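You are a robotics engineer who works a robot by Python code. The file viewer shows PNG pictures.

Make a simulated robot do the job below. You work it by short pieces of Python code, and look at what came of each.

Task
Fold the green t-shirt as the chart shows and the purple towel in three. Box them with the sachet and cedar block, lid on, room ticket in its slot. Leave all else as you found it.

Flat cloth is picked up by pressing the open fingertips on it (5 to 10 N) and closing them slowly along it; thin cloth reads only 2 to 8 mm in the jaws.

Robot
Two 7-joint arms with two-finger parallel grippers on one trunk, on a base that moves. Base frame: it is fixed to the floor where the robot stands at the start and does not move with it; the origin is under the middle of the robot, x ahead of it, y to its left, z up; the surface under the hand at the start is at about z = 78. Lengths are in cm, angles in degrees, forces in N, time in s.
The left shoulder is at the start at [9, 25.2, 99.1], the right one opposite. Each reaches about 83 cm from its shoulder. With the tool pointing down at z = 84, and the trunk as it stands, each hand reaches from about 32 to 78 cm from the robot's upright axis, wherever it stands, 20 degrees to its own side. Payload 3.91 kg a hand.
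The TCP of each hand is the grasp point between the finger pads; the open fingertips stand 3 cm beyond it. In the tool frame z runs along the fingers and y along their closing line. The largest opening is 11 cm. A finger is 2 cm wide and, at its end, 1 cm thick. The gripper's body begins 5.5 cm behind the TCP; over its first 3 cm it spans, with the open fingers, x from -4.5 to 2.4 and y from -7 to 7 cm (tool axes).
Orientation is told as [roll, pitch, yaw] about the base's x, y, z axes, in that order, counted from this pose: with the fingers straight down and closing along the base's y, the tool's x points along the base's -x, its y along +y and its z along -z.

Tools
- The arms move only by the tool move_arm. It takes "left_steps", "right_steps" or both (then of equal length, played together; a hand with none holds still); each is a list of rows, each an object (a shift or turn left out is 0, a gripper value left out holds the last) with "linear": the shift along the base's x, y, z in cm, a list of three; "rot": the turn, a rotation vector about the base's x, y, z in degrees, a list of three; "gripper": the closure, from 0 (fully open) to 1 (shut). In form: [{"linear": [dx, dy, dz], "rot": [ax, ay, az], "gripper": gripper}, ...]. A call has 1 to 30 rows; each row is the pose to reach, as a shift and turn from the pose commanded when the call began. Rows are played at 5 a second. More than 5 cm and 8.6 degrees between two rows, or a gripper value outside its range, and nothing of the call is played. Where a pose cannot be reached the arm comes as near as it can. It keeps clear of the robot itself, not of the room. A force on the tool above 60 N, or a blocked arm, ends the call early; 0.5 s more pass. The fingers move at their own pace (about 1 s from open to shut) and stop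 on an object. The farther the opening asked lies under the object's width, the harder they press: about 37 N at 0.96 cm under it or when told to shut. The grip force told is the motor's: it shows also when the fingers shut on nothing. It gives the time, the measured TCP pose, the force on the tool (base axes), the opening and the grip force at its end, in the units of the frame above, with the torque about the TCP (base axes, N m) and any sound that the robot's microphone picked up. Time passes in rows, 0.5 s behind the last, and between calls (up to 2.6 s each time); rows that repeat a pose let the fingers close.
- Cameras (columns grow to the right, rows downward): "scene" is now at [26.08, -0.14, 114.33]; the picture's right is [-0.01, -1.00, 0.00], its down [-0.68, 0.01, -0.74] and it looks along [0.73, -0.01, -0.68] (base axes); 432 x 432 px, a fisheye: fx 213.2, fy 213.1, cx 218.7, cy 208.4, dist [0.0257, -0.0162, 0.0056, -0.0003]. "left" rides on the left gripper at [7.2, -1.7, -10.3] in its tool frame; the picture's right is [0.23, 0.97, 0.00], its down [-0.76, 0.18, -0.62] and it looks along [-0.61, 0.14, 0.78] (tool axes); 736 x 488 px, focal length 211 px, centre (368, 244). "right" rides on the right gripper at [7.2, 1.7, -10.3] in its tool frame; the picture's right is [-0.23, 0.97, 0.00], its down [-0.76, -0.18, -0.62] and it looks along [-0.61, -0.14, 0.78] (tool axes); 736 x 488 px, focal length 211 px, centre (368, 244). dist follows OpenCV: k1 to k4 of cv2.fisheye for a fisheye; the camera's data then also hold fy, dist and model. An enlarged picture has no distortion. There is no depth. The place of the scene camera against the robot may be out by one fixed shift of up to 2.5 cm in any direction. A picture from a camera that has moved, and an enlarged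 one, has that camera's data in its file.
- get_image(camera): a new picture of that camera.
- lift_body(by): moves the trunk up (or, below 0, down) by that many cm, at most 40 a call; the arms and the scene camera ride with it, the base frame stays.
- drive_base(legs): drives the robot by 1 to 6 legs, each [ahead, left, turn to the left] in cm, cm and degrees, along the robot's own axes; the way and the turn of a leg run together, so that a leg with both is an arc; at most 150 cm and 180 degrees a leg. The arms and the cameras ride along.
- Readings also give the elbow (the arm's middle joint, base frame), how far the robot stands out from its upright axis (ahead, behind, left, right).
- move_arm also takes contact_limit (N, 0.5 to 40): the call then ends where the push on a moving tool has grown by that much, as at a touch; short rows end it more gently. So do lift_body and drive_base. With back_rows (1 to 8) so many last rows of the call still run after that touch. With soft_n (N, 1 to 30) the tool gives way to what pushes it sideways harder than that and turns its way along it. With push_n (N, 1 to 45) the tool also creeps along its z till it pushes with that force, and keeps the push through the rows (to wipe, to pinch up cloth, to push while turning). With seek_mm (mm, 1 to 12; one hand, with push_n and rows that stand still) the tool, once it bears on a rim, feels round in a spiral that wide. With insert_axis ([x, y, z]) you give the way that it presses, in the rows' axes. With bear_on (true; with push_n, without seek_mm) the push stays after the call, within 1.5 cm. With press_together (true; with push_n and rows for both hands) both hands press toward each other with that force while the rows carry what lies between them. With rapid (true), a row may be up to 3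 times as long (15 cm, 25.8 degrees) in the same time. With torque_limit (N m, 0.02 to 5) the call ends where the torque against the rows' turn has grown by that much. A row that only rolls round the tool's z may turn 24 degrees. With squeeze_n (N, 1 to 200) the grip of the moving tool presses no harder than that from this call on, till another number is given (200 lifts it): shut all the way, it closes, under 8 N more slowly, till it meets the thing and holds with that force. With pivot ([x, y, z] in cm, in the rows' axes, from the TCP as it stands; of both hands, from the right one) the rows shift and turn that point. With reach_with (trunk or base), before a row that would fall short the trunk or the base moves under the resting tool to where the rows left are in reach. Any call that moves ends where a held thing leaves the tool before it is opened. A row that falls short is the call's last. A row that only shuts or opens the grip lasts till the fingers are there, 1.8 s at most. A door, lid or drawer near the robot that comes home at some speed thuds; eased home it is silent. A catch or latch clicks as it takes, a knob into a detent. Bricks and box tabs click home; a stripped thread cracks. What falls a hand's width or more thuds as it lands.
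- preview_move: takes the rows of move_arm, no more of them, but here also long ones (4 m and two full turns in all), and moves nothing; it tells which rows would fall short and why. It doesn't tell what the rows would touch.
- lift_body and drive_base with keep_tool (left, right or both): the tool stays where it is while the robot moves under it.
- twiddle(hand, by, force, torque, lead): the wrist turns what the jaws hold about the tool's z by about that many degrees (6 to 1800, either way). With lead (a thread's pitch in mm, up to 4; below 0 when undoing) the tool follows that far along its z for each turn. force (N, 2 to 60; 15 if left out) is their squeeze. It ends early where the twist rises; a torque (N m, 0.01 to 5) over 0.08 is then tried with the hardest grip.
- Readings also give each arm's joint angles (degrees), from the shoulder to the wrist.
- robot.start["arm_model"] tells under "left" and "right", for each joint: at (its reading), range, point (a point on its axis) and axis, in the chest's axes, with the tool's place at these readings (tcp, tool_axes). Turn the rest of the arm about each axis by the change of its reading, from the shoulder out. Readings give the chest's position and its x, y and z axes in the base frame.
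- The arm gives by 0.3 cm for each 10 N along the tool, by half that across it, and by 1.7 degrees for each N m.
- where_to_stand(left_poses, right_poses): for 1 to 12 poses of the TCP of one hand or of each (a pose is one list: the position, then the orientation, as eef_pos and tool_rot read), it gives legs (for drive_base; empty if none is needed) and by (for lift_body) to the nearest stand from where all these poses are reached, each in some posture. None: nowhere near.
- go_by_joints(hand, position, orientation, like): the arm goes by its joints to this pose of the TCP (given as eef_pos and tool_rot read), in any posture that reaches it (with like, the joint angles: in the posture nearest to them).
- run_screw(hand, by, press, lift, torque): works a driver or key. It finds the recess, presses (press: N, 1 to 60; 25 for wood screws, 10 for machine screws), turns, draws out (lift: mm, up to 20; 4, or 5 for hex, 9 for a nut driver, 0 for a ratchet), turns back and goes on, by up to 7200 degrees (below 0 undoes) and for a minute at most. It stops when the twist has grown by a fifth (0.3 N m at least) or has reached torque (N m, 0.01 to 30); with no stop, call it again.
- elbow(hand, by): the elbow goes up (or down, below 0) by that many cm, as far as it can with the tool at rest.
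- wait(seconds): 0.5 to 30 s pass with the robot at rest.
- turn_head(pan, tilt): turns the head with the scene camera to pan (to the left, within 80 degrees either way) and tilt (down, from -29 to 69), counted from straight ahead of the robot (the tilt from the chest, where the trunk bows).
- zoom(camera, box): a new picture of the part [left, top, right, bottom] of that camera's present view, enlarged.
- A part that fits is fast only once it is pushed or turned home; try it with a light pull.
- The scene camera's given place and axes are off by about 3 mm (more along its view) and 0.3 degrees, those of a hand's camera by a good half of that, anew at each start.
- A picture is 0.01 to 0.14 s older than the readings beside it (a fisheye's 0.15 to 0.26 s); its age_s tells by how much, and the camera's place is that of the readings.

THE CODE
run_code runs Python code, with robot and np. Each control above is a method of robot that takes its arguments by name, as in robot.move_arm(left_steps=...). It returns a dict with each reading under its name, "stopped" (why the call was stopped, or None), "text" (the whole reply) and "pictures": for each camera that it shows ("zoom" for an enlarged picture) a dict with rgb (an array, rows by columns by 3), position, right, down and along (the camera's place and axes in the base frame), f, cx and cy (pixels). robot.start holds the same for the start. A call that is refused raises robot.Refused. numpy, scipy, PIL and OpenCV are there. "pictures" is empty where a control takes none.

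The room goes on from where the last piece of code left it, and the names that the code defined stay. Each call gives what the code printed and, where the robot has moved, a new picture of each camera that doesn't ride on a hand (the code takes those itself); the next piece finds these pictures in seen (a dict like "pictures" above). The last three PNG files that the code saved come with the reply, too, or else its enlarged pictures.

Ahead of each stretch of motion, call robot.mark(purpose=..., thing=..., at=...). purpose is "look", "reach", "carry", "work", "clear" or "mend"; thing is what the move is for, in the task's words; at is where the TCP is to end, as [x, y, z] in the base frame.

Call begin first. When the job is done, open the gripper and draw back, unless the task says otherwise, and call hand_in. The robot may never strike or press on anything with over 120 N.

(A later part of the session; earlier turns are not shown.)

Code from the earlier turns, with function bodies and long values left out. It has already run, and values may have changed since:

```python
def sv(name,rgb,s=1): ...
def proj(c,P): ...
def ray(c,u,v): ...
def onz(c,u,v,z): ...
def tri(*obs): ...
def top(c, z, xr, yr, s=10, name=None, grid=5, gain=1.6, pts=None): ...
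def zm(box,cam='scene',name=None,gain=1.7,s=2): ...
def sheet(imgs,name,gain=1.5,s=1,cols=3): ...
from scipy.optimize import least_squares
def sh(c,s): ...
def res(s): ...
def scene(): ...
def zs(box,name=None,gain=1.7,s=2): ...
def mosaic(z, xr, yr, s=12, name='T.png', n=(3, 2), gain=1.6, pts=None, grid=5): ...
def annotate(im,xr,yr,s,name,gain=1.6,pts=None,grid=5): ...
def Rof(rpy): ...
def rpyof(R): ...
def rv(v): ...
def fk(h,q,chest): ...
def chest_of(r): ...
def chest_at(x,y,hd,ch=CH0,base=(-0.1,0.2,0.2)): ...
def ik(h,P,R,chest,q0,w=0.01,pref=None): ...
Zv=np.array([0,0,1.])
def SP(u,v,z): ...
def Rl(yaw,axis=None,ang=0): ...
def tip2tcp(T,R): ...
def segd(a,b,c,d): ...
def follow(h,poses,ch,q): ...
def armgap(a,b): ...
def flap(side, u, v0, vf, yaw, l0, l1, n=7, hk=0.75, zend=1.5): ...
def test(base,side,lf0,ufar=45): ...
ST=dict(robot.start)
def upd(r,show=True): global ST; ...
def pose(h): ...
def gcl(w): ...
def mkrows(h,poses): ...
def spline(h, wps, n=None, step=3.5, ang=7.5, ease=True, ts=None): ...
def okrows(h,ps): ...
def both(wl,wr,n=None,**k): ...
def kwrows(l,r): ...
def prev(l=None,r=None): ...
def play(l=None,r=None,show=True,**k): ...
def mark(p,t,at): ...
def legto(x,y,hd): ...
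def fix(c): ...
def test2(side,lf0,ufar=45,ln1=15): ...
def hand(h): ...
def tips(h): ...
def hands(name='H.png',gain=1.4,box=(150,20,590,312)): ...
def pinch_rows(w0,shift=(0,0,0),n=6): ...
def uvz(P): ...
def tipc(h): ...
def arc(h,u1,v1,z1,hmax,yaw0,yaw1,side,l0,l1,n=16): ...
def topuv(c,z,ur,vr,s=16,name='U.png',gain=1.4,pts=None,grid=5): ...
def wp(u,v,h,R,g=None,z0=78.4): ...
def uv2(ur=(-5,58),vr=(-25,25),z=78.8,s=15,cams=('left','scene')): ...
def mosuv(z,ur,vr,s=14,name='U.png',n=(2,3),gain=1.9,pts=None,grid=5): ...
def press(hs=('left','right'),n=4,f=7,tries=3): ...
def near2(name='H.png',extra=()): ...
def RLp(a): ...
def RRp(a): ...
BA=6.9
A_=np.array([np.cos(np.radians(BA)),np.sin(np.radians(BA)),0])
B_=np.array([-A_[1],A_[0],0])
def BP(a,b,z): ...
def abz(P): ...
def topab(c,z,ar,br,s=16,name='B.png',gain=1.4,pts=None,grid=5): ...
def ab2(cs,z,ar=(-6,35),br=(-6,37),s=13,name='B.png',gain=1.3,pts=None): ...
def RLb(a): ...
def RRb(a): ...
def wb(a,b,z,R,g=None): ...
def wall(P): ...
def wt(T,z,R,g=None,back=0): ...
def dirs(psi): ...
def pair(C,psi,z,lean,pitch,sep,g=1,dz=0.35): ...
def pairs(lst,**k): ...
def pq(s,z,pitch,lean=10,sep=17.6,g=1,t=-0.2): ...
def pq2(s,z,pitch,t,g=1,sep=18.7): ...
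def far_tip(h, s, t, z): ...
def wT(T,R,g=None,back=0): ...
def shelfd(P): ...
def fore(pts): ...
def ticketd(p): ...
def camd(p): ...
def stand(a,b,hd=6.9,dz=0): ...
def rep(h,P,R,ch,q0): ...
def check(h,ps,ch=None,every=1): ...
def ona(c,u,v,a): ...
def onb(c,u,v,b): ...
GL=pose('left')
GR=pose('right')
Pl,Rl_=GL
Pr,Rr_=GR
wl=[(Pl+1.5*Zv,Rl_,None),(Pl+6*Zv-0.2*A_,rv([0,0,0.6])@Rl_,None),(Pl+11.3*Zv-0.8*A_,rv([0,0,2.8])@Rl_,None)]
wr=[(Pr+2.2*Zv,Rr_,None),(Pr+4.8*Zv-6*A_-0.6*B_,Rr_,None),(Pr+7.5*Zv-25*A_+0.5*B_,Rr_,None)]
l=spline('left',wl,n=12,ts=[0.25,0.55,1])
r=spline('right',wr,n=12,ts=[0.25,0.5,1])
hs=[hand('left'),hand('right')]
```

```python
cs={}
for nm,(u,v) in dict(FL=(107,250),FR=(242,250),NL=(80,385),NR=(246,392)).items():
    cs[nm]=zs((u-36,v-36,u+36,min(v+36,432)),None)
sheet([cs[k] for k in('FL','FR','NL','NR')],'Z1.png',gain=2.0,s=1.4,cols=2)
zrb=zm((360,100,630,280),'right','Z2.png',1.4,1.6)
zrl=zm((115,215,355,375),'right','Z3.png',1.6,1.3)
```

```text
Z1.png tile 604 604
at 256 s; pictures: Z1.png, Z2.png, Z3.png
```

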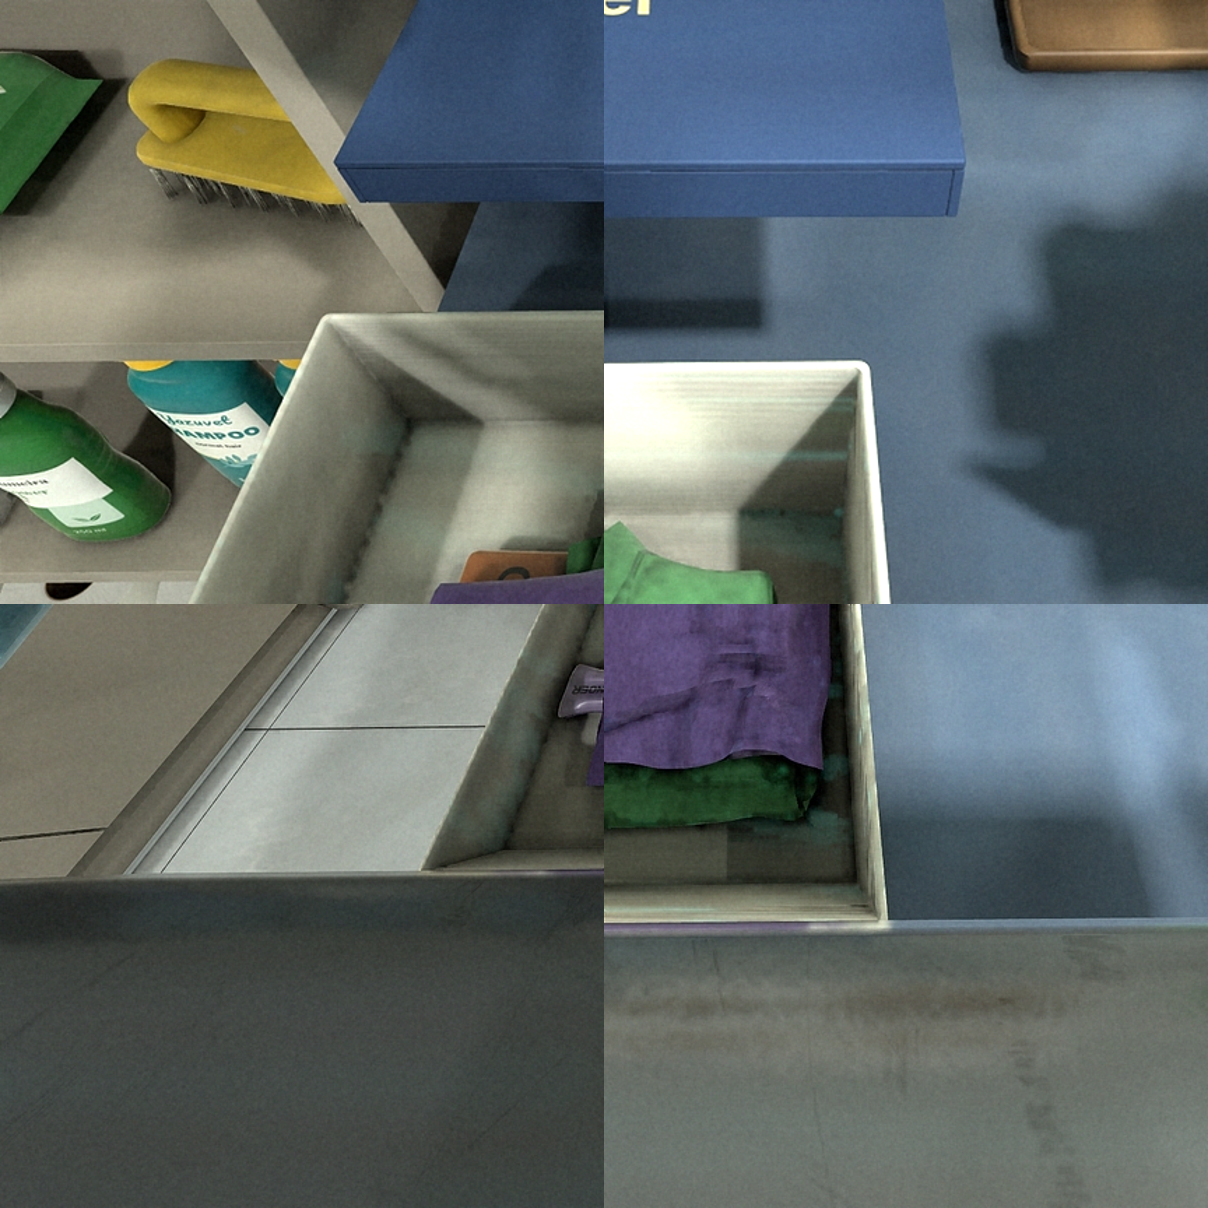

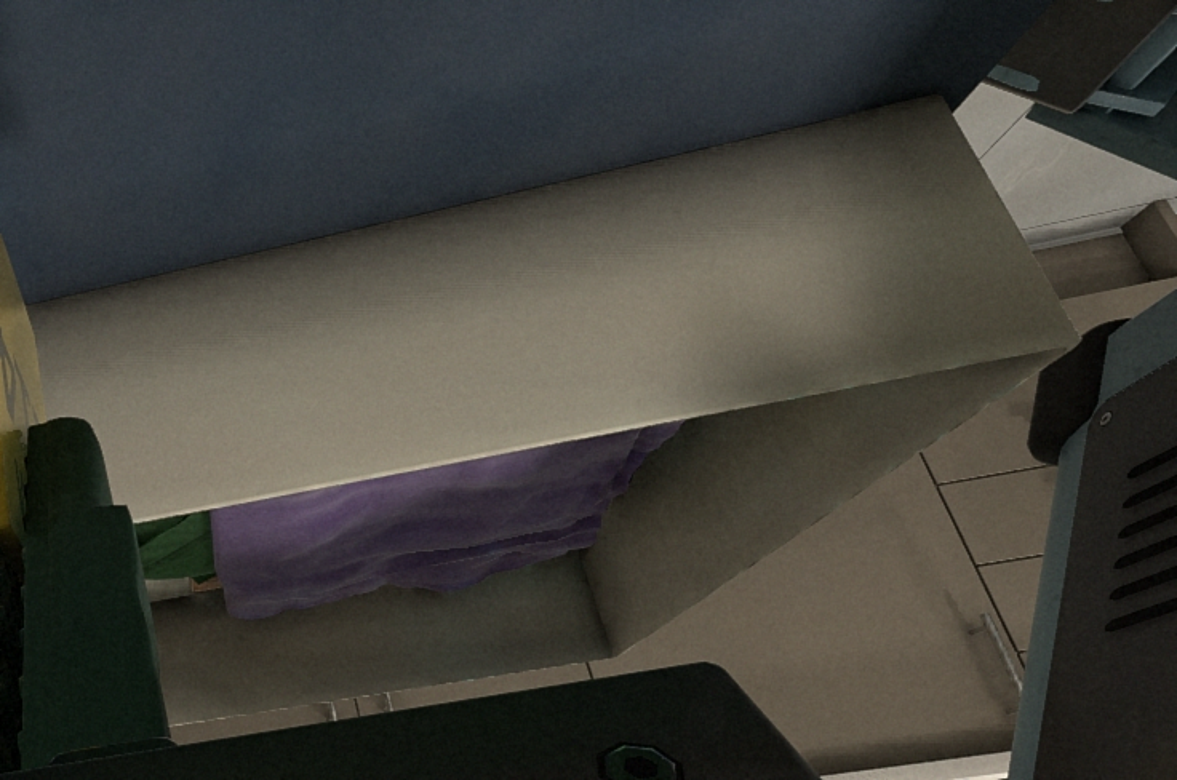

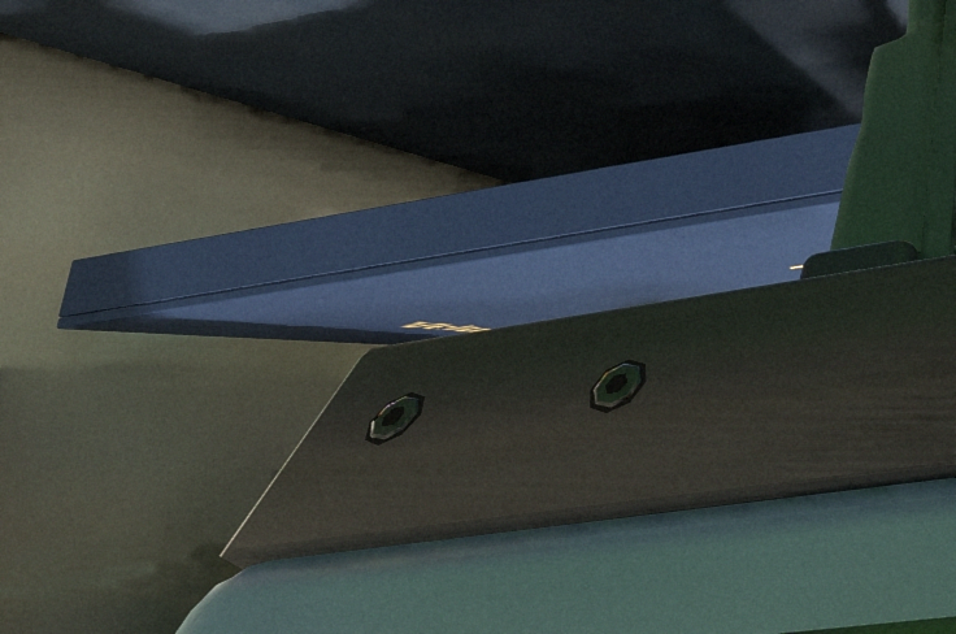

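```python
k=1.4
def S(c,u,v,du=0,dv=0): return (c,(u-du)/k,(v-dv)/k)
obs1=dict(boxFL=S(cs['FL'],324,313),boxFR=S(cs['FR'],868,361,604),lidNLt=S(cs['FL'],335,162),lidNRt=S(cs['FR'],965,162,604),lidNLb=S(cs['FL'],360,201),lidNRb=S(cs['FR'],957,216,604),
          lidNRin=S(cs['FR'],946,216,604))
for n,z in dict(boxFL=86.4,boxFR=86.4,lidNLt=91.75,lidNRt=91.75,lidNLb=89.2,lidNRb=89.2,lidNRin=89.2).items(): print(n,abz(onz(*obs1[n],z)).round(2))
P,e=tri(S(cs['NR'],888,921,604,604),(zrb,1080/1.6,340/1.6)); print('box NR',abz(P).round(2),e)
print('box NR bottom',abz(onz(zrb,942/1.6,95/1.6,77.9)).round(2),'wall bottom',abz(onz(zrb,27/1.6,303/1.6,77.9)).round(2))
for (u,v) in((73,260),(860,124)): print('skirt bottom',abz(onb(zrl,u/1.3,v/1.3,-1.6)).round(2))
print(cs['FL']['position'], abz(cs['FL']['position']))
```

```text
boxFL [28.63 31.02 86.4 ]
boxFR [29.04  0.52 86.4 ]
lidNLt [31.31 29.51 91.75]
lidNRt [31.52 -1.73 91.75]
lidNLb [31.52 29.76 89.2 ]
lidNRb [31.71 -1.81 89.2 ]
lidNRin [31.71 -1.52 89.2 ]
box NR [ 0.79  0.22 86.58] [0.11111779302231121, 0.11111779302231627]
box NR bottom [ 0.13  0.96 77.9 ] wall bottom [27.09  0.8  77.9 ]
skirt bottom [60.94 -1.6  89.02]
skirt bottom [32.07 -1.6  89.27]
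[ 32.19875444  37.75727166 125.21238482] [  5.49486643   4.63067416 125.21238482]
at 256 s; pictures: none, as the robot has not moved
```

```python
mark('carry','lid',pose('left')[0]-12*A_)
upd(robot.drive_base(legs=[[-12,0,0]]))
print(abz(np.array(ST['robot x, y, heading'][:2]+[0])).round(1), abz(tipc('left')).round(2),abz(tipc('right')).round(2))
hs=[hand('left'),hand('right')]
sheet(hs,'H.png',gain=1.4,s=1,cols=2)
sc=scene()
c2={}
for nm,P in dict(NL=BP(0.5,31,86.5),NR=BP(0.5,0.4,86.5),lNL=BP(20,30,90),lNR=BP(20,-1,90)).items():
    u,v=proj(sc,P); c2[nm]=zs((u-36,v-36,u+36,v+36),None)
sheet([c2[k] for k in('lNL','lNR','NL','NR')],'Z1.png',gain=2.0,s=1.4,cols=2)
```

```text
t 257.5 stopped: None base [-1.5, 33.81, 7.2]
  left [59.19, 50.93, 95.49] [-0.2, -22.2, 6.9] F [0.3, 0.1, -2.4] w 6.97 g 36.6 q [128, 23, -99, 87, 78, -75, 66]
  right [42.77, 22.03, 92.97] [-0.3, -33.0, 97.1] F [0.0, 0.2, 0.3] w 0.3 g 36.6 q [101, 61, -72, 124, 100, -67, -31]
[-28.4   4.8   0. ] [35.01 14.45 92.71] [ 14.11 -10.62  90.45]
H.png tile 736 488
Z1.png tile 604 604
at 258 s; pictures: scene, H.png, Z1.png
```

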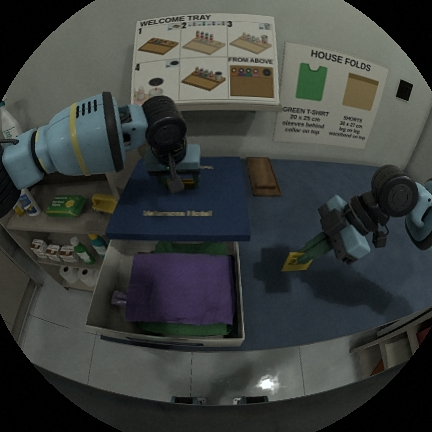

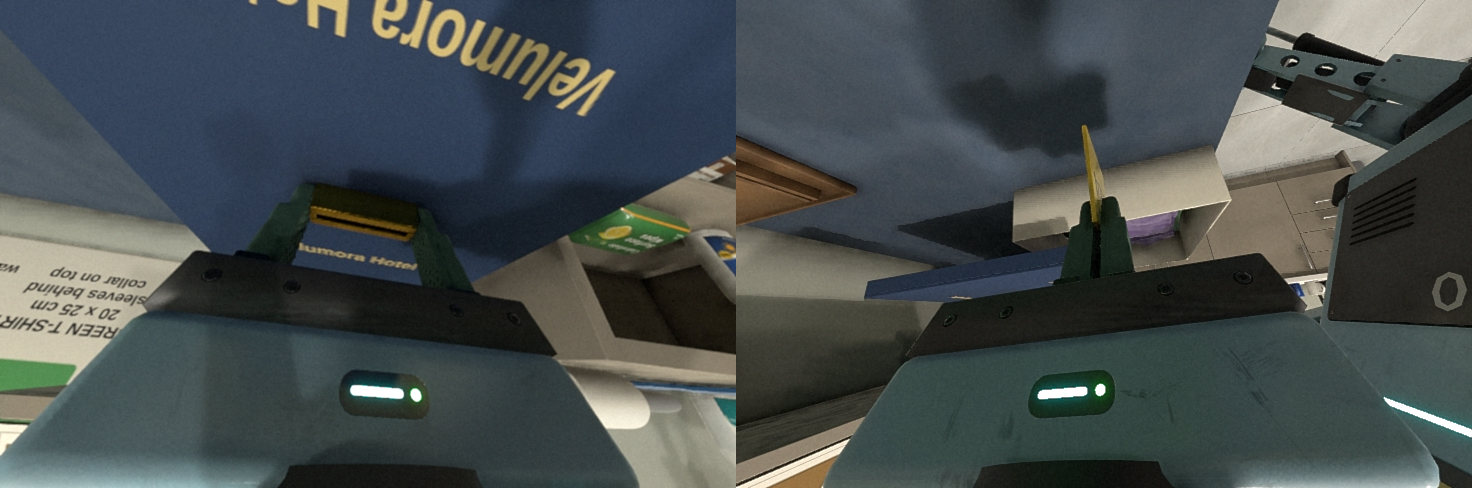

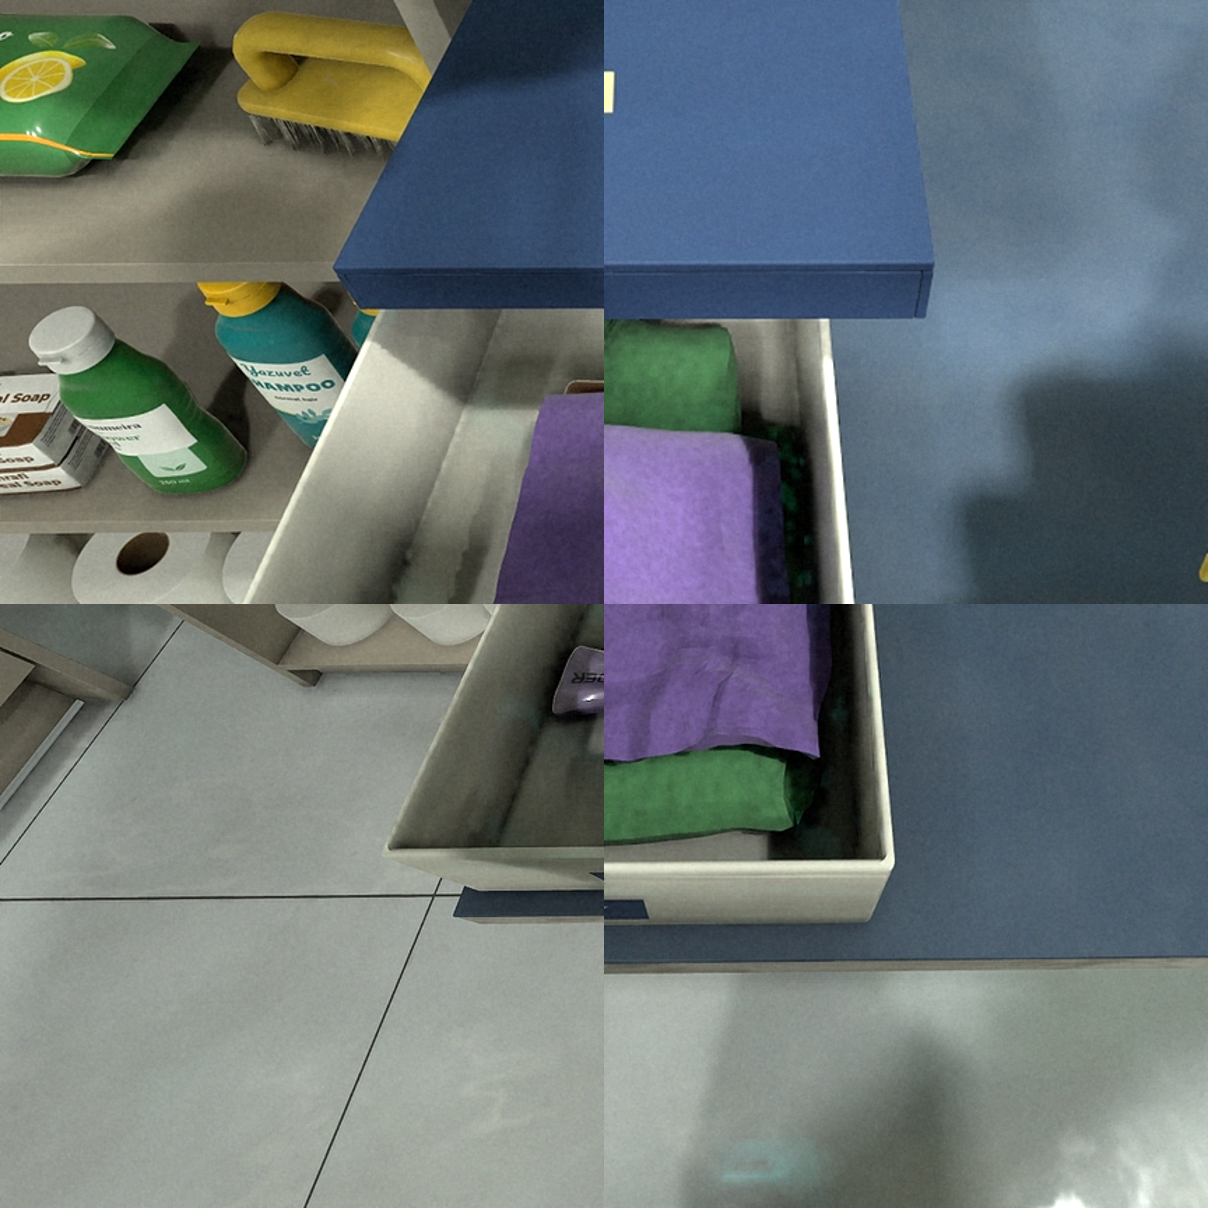

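```python
obs2=dict(boxNL=S(c2['NL'],383,853,0,604),boxNR=S(c2['NR'],895,868,604,604),boxNRbot=S(c2['NR'],870,921,604,604),boxNLbot=S(c2['NL'],478,890,0,604),
   boxL=S(c2['lNL'],376,311),boxR=S(c2['lNR'],829,320,604),
   lidNLt=S(c2['lNL'],335,269),lidNRt=S(c2['lNR'],934,263,604),lidNLb=S(c2['lNL'],360,308),lidNRb=S(c2['lNR'],926,317,604),lidNRin=S(c2['lNR'],915,317,604),
   lidLt=S(c2['lNL'],469,0),lidRt=S(c2['lNR'],898,0,604))
for n,o in obs2.items():
    z=77.9 if 'bot' in n else 86.5 if n.startswith('box') else 91.75 if n.endswith('t') else 89.2
    print(n,abz(onz(*o,z)).round(2))
zrb2=zm((262,130,514,297),'right','Z2.png',1.4,1.6)
u,v=proj(sc,BP(49.5,-1.6,91.7)); zfr=zs((u-36,v-36,u+36,v+36),None)
u,v=proj(sc,BP(49.5,29.8,91.7)); zfl=zs((u-36,v-36,u+36,v+36),None)
sheet([zfl,zfr],'Z1.png',gain=2.0,s=1.4,cols=2)
```

```text
boxNL [7.000e-02 3.056e+01 8.650e+01]
boxNR [ 0.41  0.23 86.5 ]
boxNRbot [ 0.41  0.23 77.9 ]
boxNLbot [1.000e-02 3.075e+01 7.790e+01]
boxL [21.38 31.01 86.5 ]
boxR [21.68  0.49 86.5 ]
lidNLt [19.32 29.48 91.75]
lidNRt [19.62 -1.66 91.75]
lidNLb [19.57 29.78 89.2 ]
lidNRb [19.84 -1.75 89.2 ]
lidNRin [19.84 -1.46 89.2 ]
lidLt [33.18 29.8  91.75]
lidRt [29.12 -1.6  91.75]
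Z1.png tile 604 604
at 258 s; pictures: Z2.png, Z1.png
```

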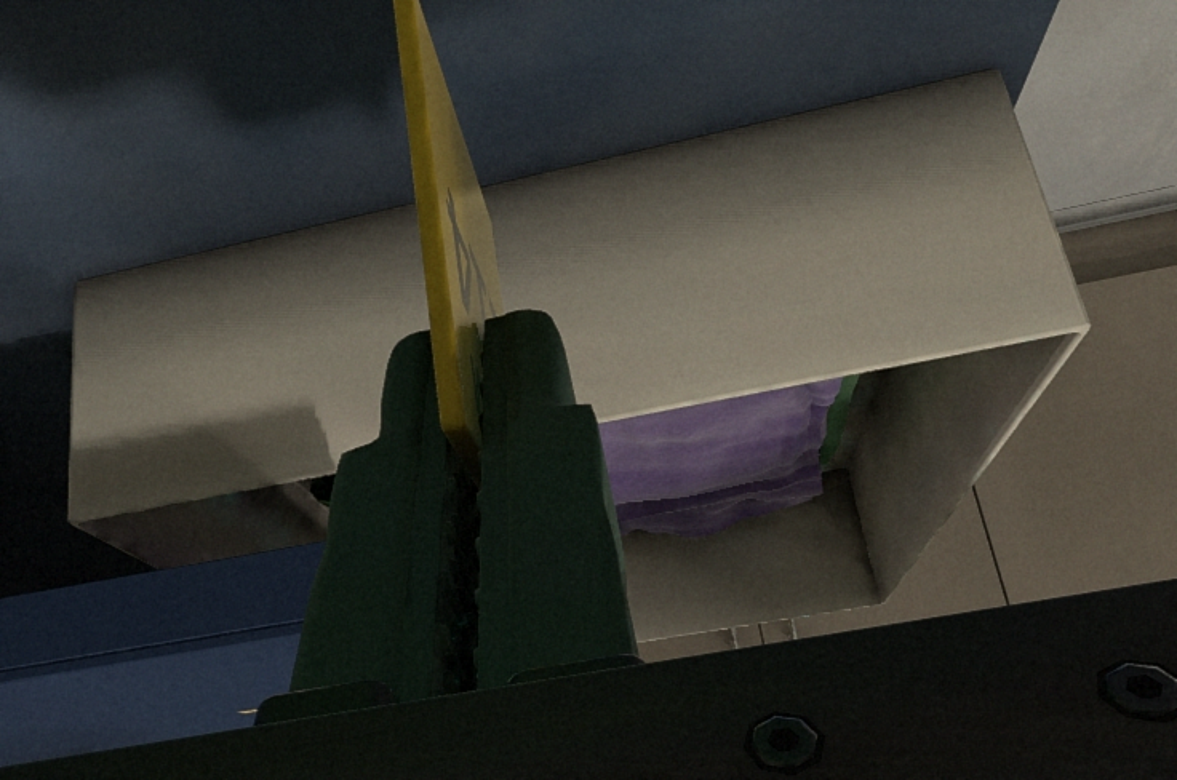

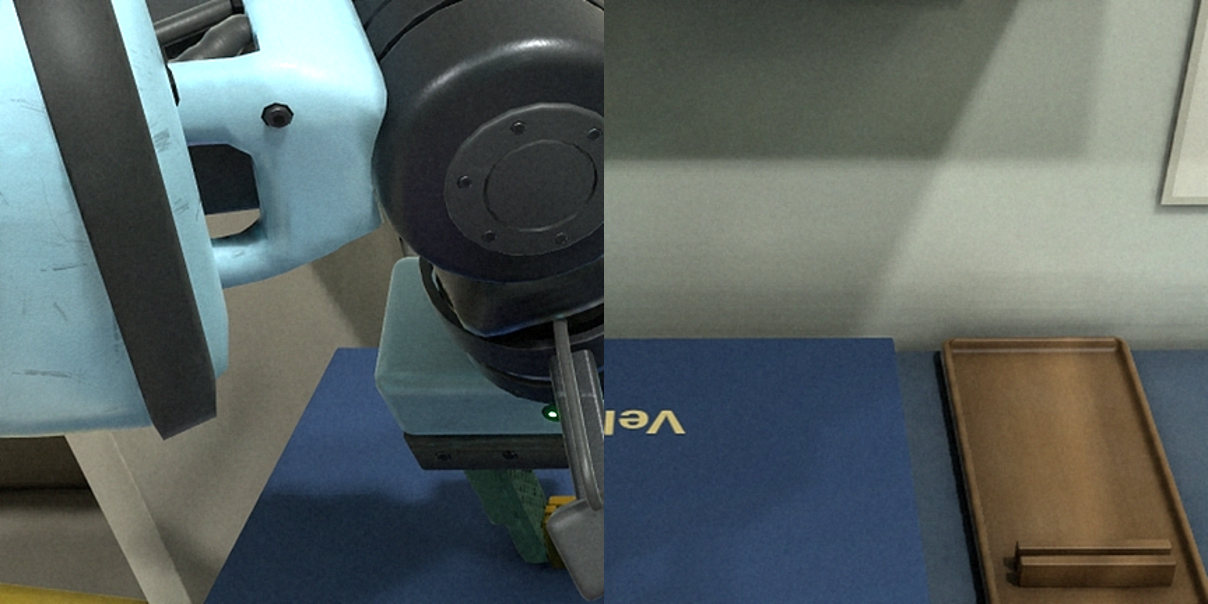

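```python
obs2.update(lidFLt=S(zfl,336,348),lidFRt=S(zfr,893,338,604))
for z in(91.3,91.5,91.75):
    Q={n:abz(onz(*obs2[n],z)) for n in('lidNLt','lidNRt','lidFLt','lidFRt')}
    print(z,{n:q[:2].round(2).tolist() for n,q in Q.items()},'ctr',(sum(Q.values())/4).round(2))
# rigid fit of lid: centre a,b,z, yaw, pitch, roll, La, Lb, H
def lidpts(x):
    R=rv([0,0,BA+x[3]])@rv([0,x[4],0])@rv([x[5],0,0]); C=BP(x[0],x[1],x[2]); la,lb,H=x[6]/2,x[7]/2,x[8]
    return {'lid'+f+s_+t:C+R@np.array([sa*la,sb*lb,-H if t=='b' else 0]) for f,sa in(('N',-1),('F',1)) for s_,sb in(('L',1),('R',-1)) for t in'tb'}
def res(x):
    p=lidpts(x); r=[]
    for n in('lidNLt','lidNRt','lidFLt','lidFRt','lidNLb','lidNRb'):
        c,u,v=obs2[n]; r+=list(proj(c,p[n])-[u,v])
    d=p['lidFRb']+11.85*A_*1.0
    r+=list((proj(zrl,d)-np.array([73,260])/1.3)*0.5)
    r+=list((proj(zrl,p['lidFRt']+11.85*A_)-np.array([57,327])/1.3)*0.5)
    return np.array(r)
sL=least_squares(res,[34.4,14.1,91.7,0.5,0,0,29.6,31.5,2.5]); print(sL.x.round(2),np.abs(sL.fun).round(1))
for n,(u,v) in dict(FR=(69,521),NR=(1090,325)).items(): print(n,abz(onb(zrb2,u/1.6,v/1.6,0.4)).round(2))
for n,(u,v) in dict(FRb=(77,281),NRb=(998,70)).items(): print(n,abz(onb(zrb2,u/1.6,v/1.6,0.4)).round(2))
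print(tri(obs2['boxNR'],(zrb2,1090/1.6,325/1.6)), tri(obs1['boxFR'],(zrb2,69/1.6,521/1.6)),tri(obs2['boxNL'],(zrb2,886/1.6,603/1.6)))
```

```text
91.3 {'lidNLt': [19.66, 29.81], 'lidNRt': [19.97, -1.74], 'lidFLt': [49.21, 30.13], 'lidFRt': [49.54, -1.51]} ctr [34.59 14.17 91.3 ]
91.5 {'lidNLt': [19.51, 29.66], 'lidNRt': [19.81, -1.7], 'lidFLt': [48.89, 29.98], 'lidFRt': [49.21, -1.47]} ctr [34.35 14.12 91.5 ]
91.75 {'lidNLt': [19.32, 29.48], 'lidNRt': [19.62, -1.66], 'lidFLt': [48.48, 29.79], 'lidFRt': [48.79, -1.43]} ctr [34.05 14.05 91.75]
[3.448e+01 1.416e+01 9.137e+01 5.800e-01 7.000e-02 1.000e-01 2.945e+01
 3.151e+01 2.270e+00] [0.7 0.5 0.6 0.1 0.  0.2 0.8 1.2 0.8 0.3 0.6 0.1 0.5 1.  0.6 0.7]
FR [28.56  0.4  86.44]
NR [ 0.49  0.4  86.45]
FRb [28.47  0.4  78.27]
NRb [ 0.48  0.4  78.31]
(array([27.73926713, 32.81770257, 86.48579077]), [0.0724767882265033, 0.07247678822650849]) (array([55.86398743, 36.54089669, 86.42002392]), [0.16857337432697547, 0.168573374326984]) (array([23.7568083 , 62.96384303, 86.37150597]), [0.049399241091684414, 0.049399241091683095])
at 258 s; pictures: none, as the robot has not moved
```

```python
P0,R0l=pose('left')
wl=[(P0-11*A_+0.35*B_-0.3*Zv,R0l,None),(P0-19.95*A_+1.45*B_-1.7*Zv,R0l,None)]
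l=spline('left',wl,n=9); ol=check('left',l,every=2)
if 'every row' in prev(l):
    mark('carry','lid',l[-1][0]); play(l)
    sc=scene(); c3={}
    for nm,P in dict(FL=BP(29,31.4,89.5),FR=BP(29,0,89.5),NL=BP(0,31.4,88.5),NR=BP(0,0,88.5)).items():
        u,v=proj(sc,P); c3[nm]=zs((u-36,v-36,u+36,v+36),None)
    sheet([c3[k] for k in('FL','FR','NL','NR')],'Z1.png',gain=2.0,s=1.4,cols=2)
    zrb3=zm((262,130,514,297),'right','Z2.png',1.6,1.6)
```

```text
l [33.3 14.4 92.7] e 0.0 fore 26.8 cam [ 21.6  14.5 102.3] [128, 24, -99, 91, 78, -76, 69]
l [29.  14.5 92.6] e 0.0 fore 31.0 cam [ 17.3  14.5 102.2] [129, 27, -99, 102, 76, -78, 77]
l [23.6 14.9 92.4] e 0.0 fore 36.2 cam [ 11.9  14.9 102. ] [130, 31, -99, 114, 75, -80, 85]
l [18.7 15.5 91.7] e 0.0 fore 41.0 cam [  7.   15.5 101.3] [131, 33, -100, 125, 74, -82, 93]
l [15.1 15.9 91. ] e 0.0 fore 44.4 cam [  3.4  16.  100.6] [130, 34, -100, 132, 72, -84, 100]
preview: every row is in reach
t 259.8 stopped: None base [-1.53, 33.81, 7.2]
  left [39.19, 49.98, 93.83] [-0.2, -22.3, 7.0] F [0.0, 0.6, -2.3] w 6.97 g 37.0 q [130, 34, -100, 132, 72, -84, 100]
  right [42.73, 21.99, 92.96] [-0.3, -33.0, 97.1] F [0.1, 0.2, 0.3] w 0.3 g 37.2 q [101, 61, -72, 124, 100, -67, -32]
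  >> left joints allow a turn about the tool's z of: [280.0, -80.0]
Z1.png tile 604 604
at 260 s; pictures: scene, Z1.png, Z2.png
```

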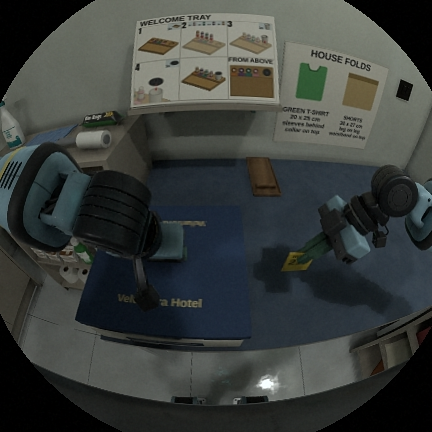

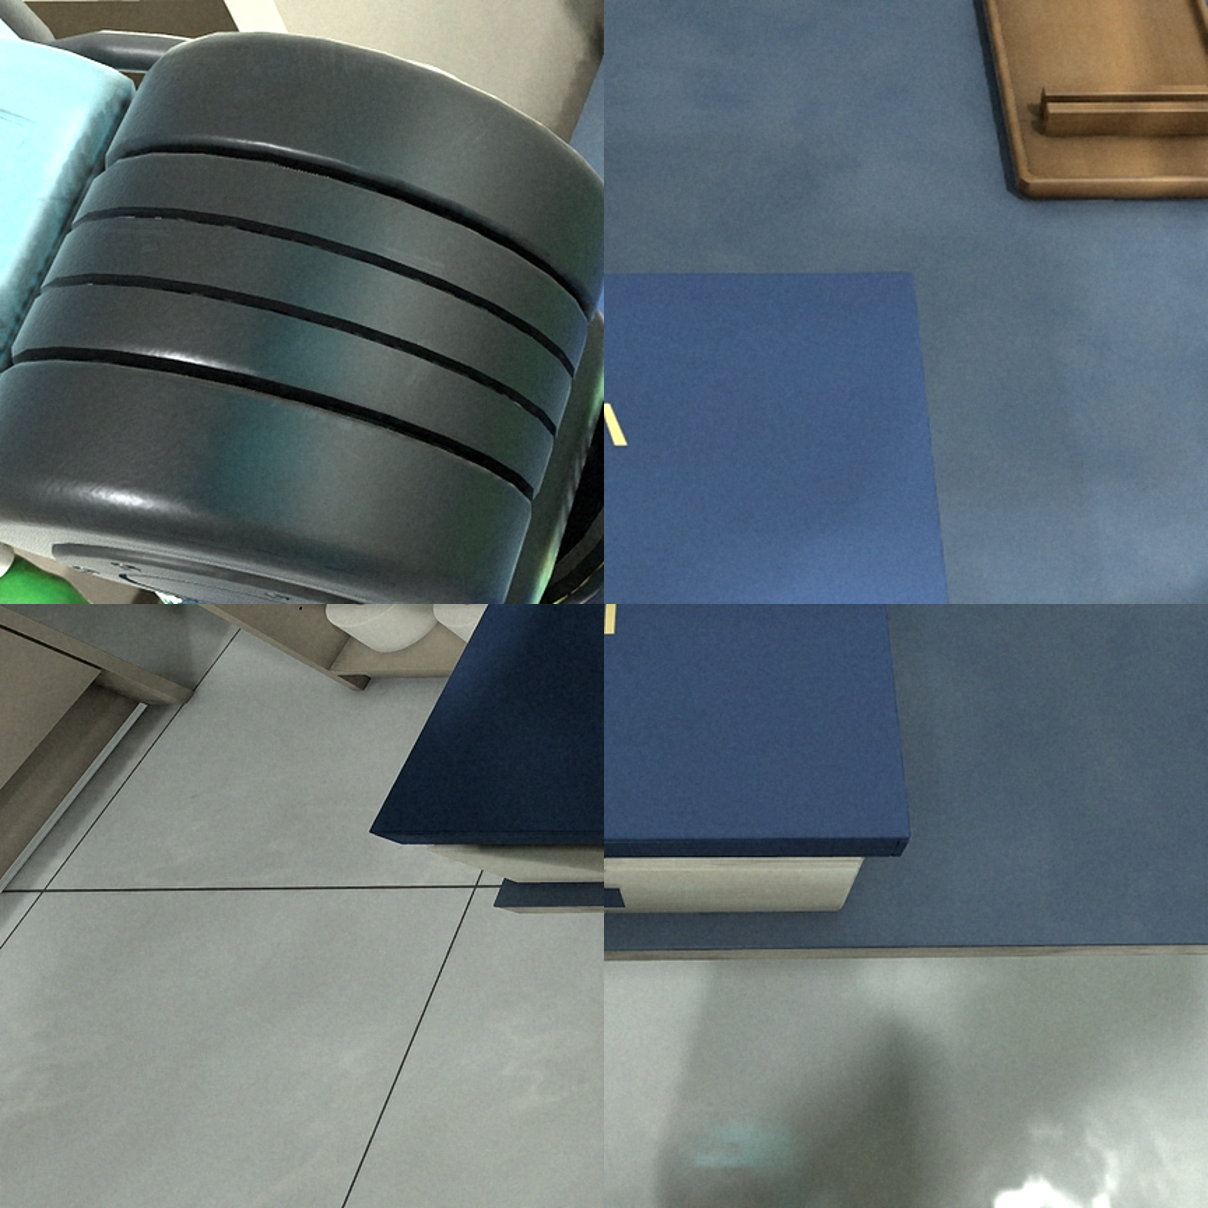

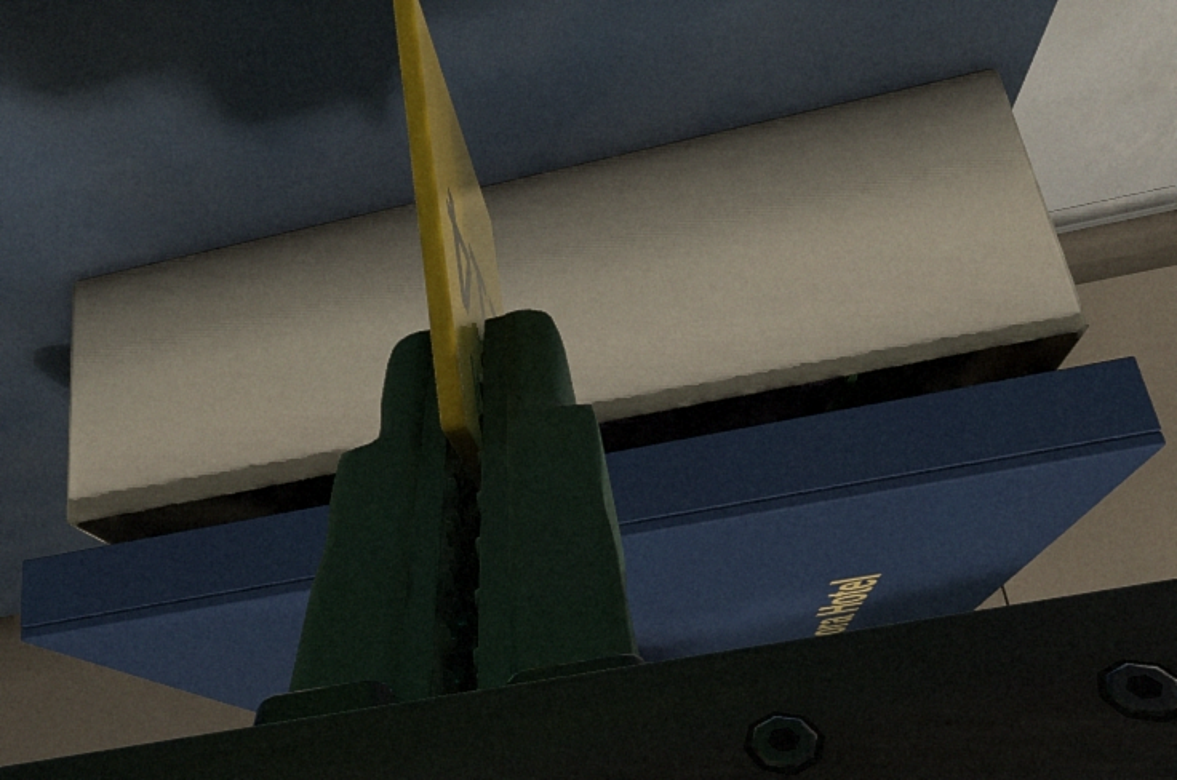

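```python
obs3=dict(lidFRt=S(c3['FR'],912,272,604),lidNLt=S(c3['NL'],369,831,0,604),lidNLb=S(c3['NL'],402,843,0,604),lidNRt=S(c3['NR'],910,836,604,604),lidNRb=S(c3['NR'],901,856,604,604))
obs3r=dict(lidFRb=(zrb3,23/1.6,561/1.6),lidFRt=(zrb3,21/1.6,639/1.6),lidNRb=(zrb3,1134/1.6,357/1.6),lidNRt=(zrb3,1166/1.6,442/1.6))
bobs=[('FRt',obs1['boxFR']),('FLt',obs1['boxFL']),('NLt',obs2['boxNL']),('NRt',obs2['boxNR']),('NRb',obs2['boxNRbot']),('NLb',obs2['boxNLbot']),('NRb',S(c3['NR'],841,910,604,604)),('NLb',S(c3['NL'],519,882,0,604))]
bobr=[('FRt',(zrb3,68/1.6,522/1.6)),('NRt',(zrb3,1088/1.6,325/1.6)),('FRb',(zrb3,76/1.6,281/1.6)),('NRb',(zrb3,997/1.6,70/1.6))]
def adj(c,y):
    c=dict(c); R=rv(y[3:6]); c['position']=np.asarray(c['position'])+y[:3]
    for k_ in('right','down','along'): c[k_]=R@np.asarray(c[k_])
    return c
def res(x):
    L=lidpts(x[:9]); Bx=lidpts(np.r_[x[9:13],0,0,x[13:16]]); y=x[16:22]; r=[]
    for n,(c,u,v) in obs3.items(): r+=list(proj(c,L[n])-[u,v])
    for n,(c,u,v) in obs3r.items(): r+=list(proj(adj(c,y),L[n])-[u,v])
    for n,(c,u,v) in bobs: r+=list(proj(c,Bx['lid'+n])-[u,v])
    for n,(c,u,v) in bobr: r+=list(proj(adj(c,y),Bx['lid'+n])-[u,v])
    r+=list(y[:3]/0.4)+list(y[3:]/0.5)+[(x[6]-29.45)/0.15,(x[7]-31.5)/0.15,(x[11]-x[15]-77.95)/0.2]
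    return np.array(r)
s3=least_squares(res,[14.5,15.6,89.7,0.6,0,0,29.45,31.5,2.3,14.5,15.6,86.45,0.6,28.5,30.45,8.4,0,0,0,0,0,0])
np.set_printoptions(suppress=True)
print('lid',s3.x[:9].round(2),'\nbox',s3.x[9:16].round(2),'\ncam',s3.x[16:].round(2),'\n',np.abs(s3.fun).round(1))
```

```text
lid [14.83 15.28 90.05  0.41  0.1  -0.09 29.56 31.49  2.27] 
box [14.53 15.62 86.39  0.67 28.61 30.43  8.4 ] 
cam [ 0.38 -0.28  0.36 -0.57 -0.15  0.44] 
 [0.6 0.2 0.1 0.4 0.1 0.2 0.6 1.  0.2 0.3 0.7 0.  0.3 0.3 0.7 0.3 0.7 0.4
 1.4 0.9 0.5 0.3 1.1 1.  0.3 0.8 0.2 0.  0.8 0.8 0.7 1.9 0.2 1.8 0.1 0.
 1.7 0.1 0.4 0.5 0.3 1.  0.9 0.7 0.9 1.1 0.3 0.9 0.7 0.1 0.2]
at 260 s; pictures: none, as the robot has not moved
```

```python
P0,R0l=pose('left'); Zh=P0[2]
d=-0.30*A_+0.34*B_; R1=rv([0,0,0.25])@R0l
l=[(P0+d*0.8-0.4*Zv,R1,None),(P0+d-0.8*Zv,R1,None)]+[(P0+d-z*Zv,R1,None) for z in(1.15,1.5,1.9,2.3,2.7,3.1,3.5,3.9)]
mark('carry','lid',P0+d-3.36*Zv)
play(l,contact_limit=6)
print('sunk',Zh-pose('left')[0][2])
zrb4=zm((262,130,514,297),'right','Z2.png',1.6,1.6)
```

```text
t 262.4 stopped: stopped in row 10 (left hand): the force on the tool changed by as much as was asked; the commanded pose now lies on the row's line, as far along as the tool got base [-1.53, 33.81, 7.2]
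  left [38.81, 50.29, 90.51] [-0.3, -22.4, 7.1] F [-0.1, 0.6, 0.7] w 6.99 g 36.8 q [126, 34, -103, 133, 66, -83, 101]
  right [42.7, 21.99, 92.97] [-0.3, -33.0, 97.1] F [0.0, 0.2, 0.2] w 0.3 g 36.8 q [101, 61, -72, 124, 100, -67, -32]
  >> left joints allow a turn about the tool's z of: [290.0, -90.0] | stopped in row 10 (left hand): the force on the tool changed by as much as was asked; the commanded pose now lies on the row's line, as far along as the tool got
sunk 3.319999999999993
at 262 s; pictures: scene, Z2.png
```

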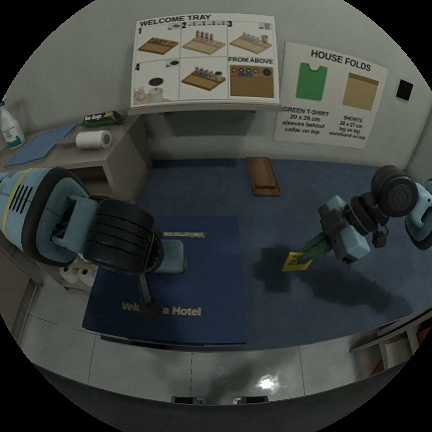

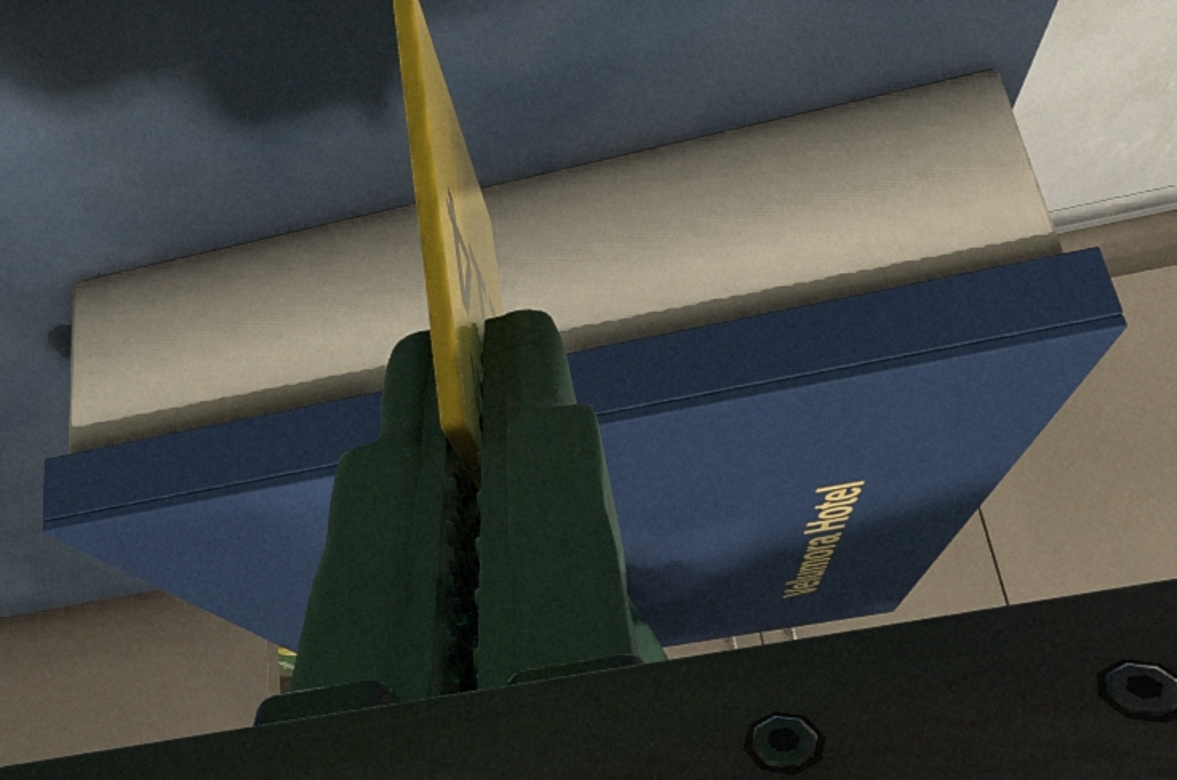

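```python
P1,R1=pose('left')
mark('work','lid',P1-0.3*Zv)
upd(robot.move_arm(left_steps=[{'linear':[0,0,-z]} for z in(0.25,0.5,0.75,1.0)],contact_limit=20))
print('sunk',Zh-pose('left')[0][2])
zrb5=zm((262,130,514,297),'right','Z2.png',1.6,1.6)
sc=scene(); c4={}
for nm,P in dict(FR=BP(29,0,86.5),NL=BP(0,31.4,85.5),NR=BP(0,0,85.5)).items():
    u,v=proj(sc,P); c4[nm]=zs((u-36,v-36,u+36,v+36),None)
sheet([c4[k] for k in('FR','NL','NR')],'Z1.png',gain=2.0,s=1.2,cols=3)
```

```text
t 264.0 stopped: stopped in row 4 (left hand): the force on the tool changed by as much as was asked; the commanded pose now lies on the row's line, as far along as the tool got base [-1.52, 33.8, 7.2]
  left [38.81, 50.26, 90.48] [-0.3, -22.5, 7.0] F [-0.1, 0.4, 1.2] w 6.99 g 37.0 q [126, 34, -103, 133, 66, -83, 101]
  right [42.7, 21.98, 92.98] [-0.3, -33.0, 97.1] F [0.1, 0.2, 0.2] w 0.3 g 36.9 q [101, 61, -72, 124, 100, -67, -31]
  >> left joints allow a turn about the tool's z of: [290.0, -90.0] | stopped in row 4 (left hand): the force on the tool changed by as much as was asked; the commanded pose now lies on the row's line, as far along as the tool got
sunk 3.3499999999999943
Z1.png tile 518 518
at 264 s; pictures: scene, Z2.png, Z1.png
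```

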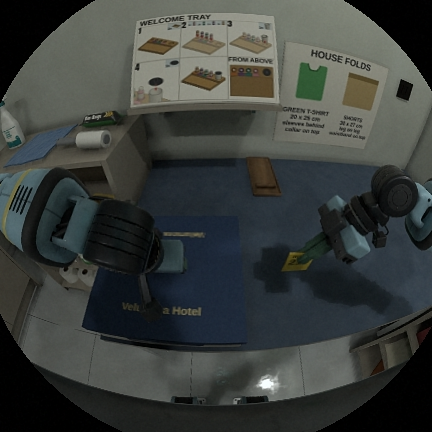

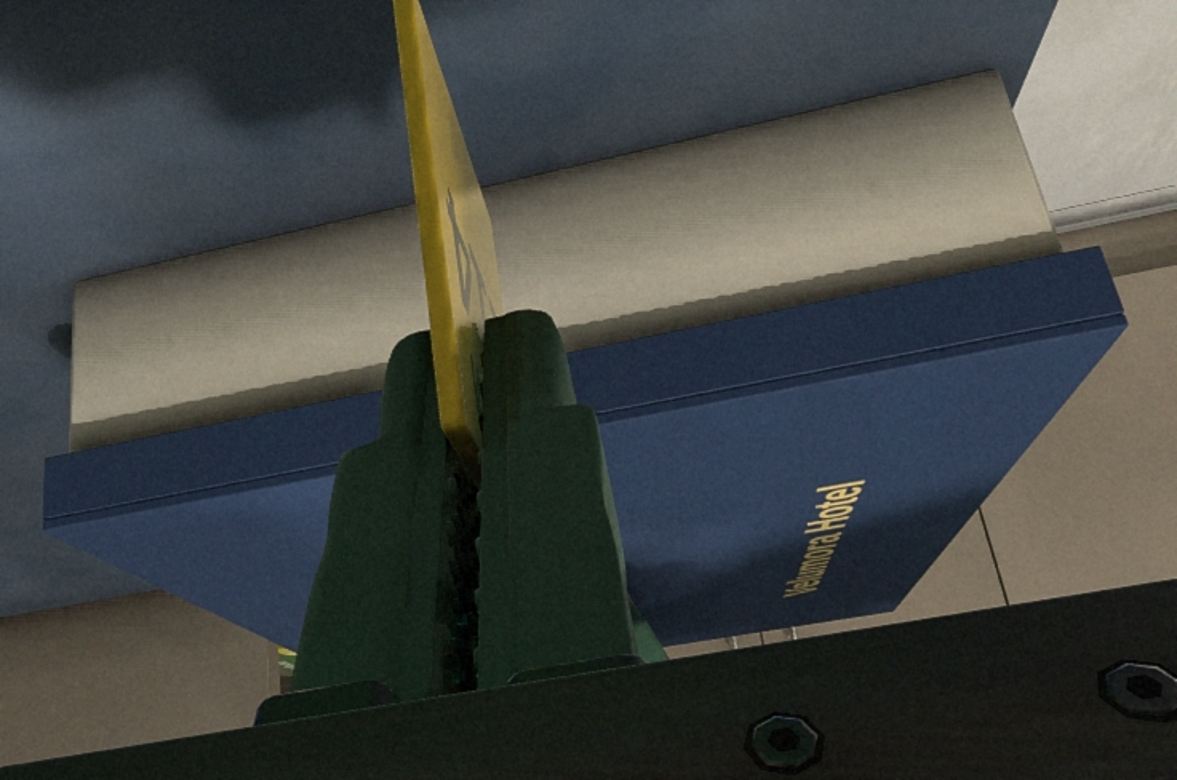

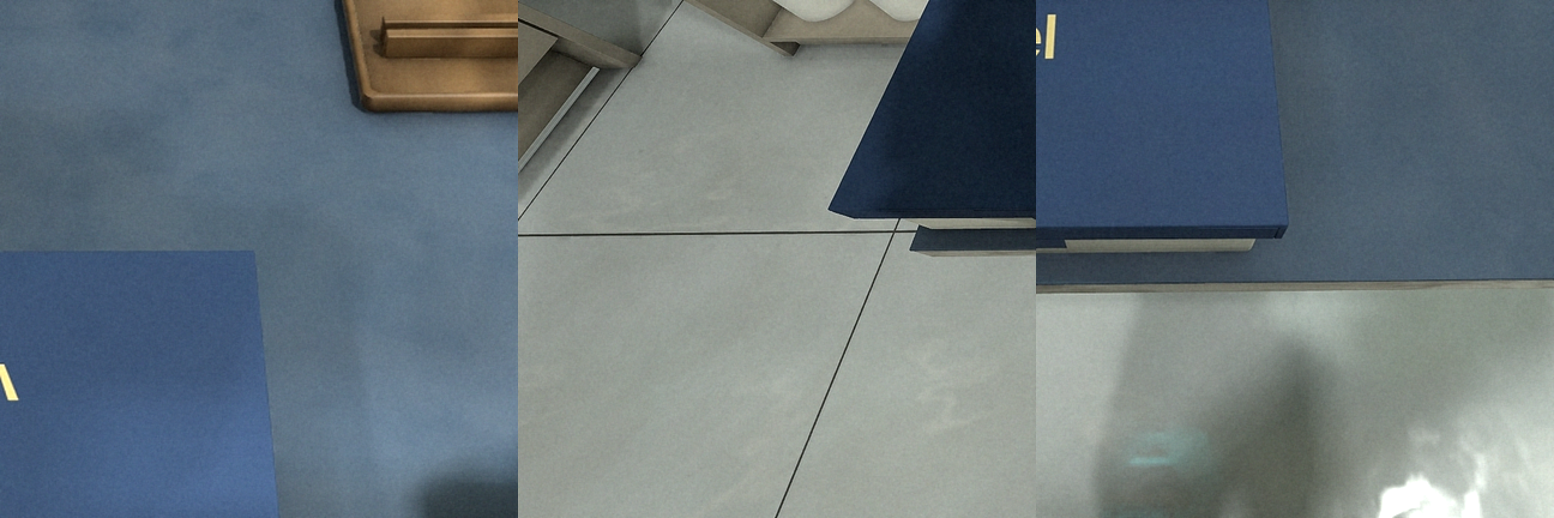

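```python
def S2(c,u,v,du=0): return (c,(u-du)/1.2,v/1.2)
obs3=dict(lidFRt=S2(c4['FR'],254,251),lidNLt=S2(c4['NL'],828,210,518),lidNLb=S2(c4['NL'],855,218,518),lidNRt=S2(c4['NR'],1288,224,1036),lidNRb=S2(c4['NR'],1282,238,1036))
obs3r=dict(lidFRb=(zrb5,45/1.6,457/1.6),lidFRt=(zrb5,43/1.6,528/1.6),lidNRb=(zrb5,1100/1.6,246/1.6),lidNRt=(zrb5,1128/1.6,324/1.6),lidNLt=(zrb5,894/1.6,610/1.6))
s4=least_squares(res,s3.x)
print('lid',s4.x[:9].round(2),'\nbox',s4.x[9:16].round(2),'\ncam',s4.x[16:].round(2),'\n',np.abs(s4.fun).max().round(1))
# ticket in the right hand, from the head camera and the hand's own
u,v=proj(sc,tipc('right')-2*Zv); zt2=zs((u-36,v-36,u+36,v+36),'Z1.png',1.8,2)
zt3=zm((290,110,440,210),'right','Z2.png',1.7,1.3)
```

```text
lid [14.39 15.68 86.61  0.47  0.1  -0.44 29.62 31.61  2.26] 
box [14.51 15.61 86.4   0.66 28.6  30.42  8.39] 
cam [ 0.2  -0.36  0.24 -0.29 -0.25  0.26] 
 1.7
at 264 s; pictures: Z1.png, Z2.png
```

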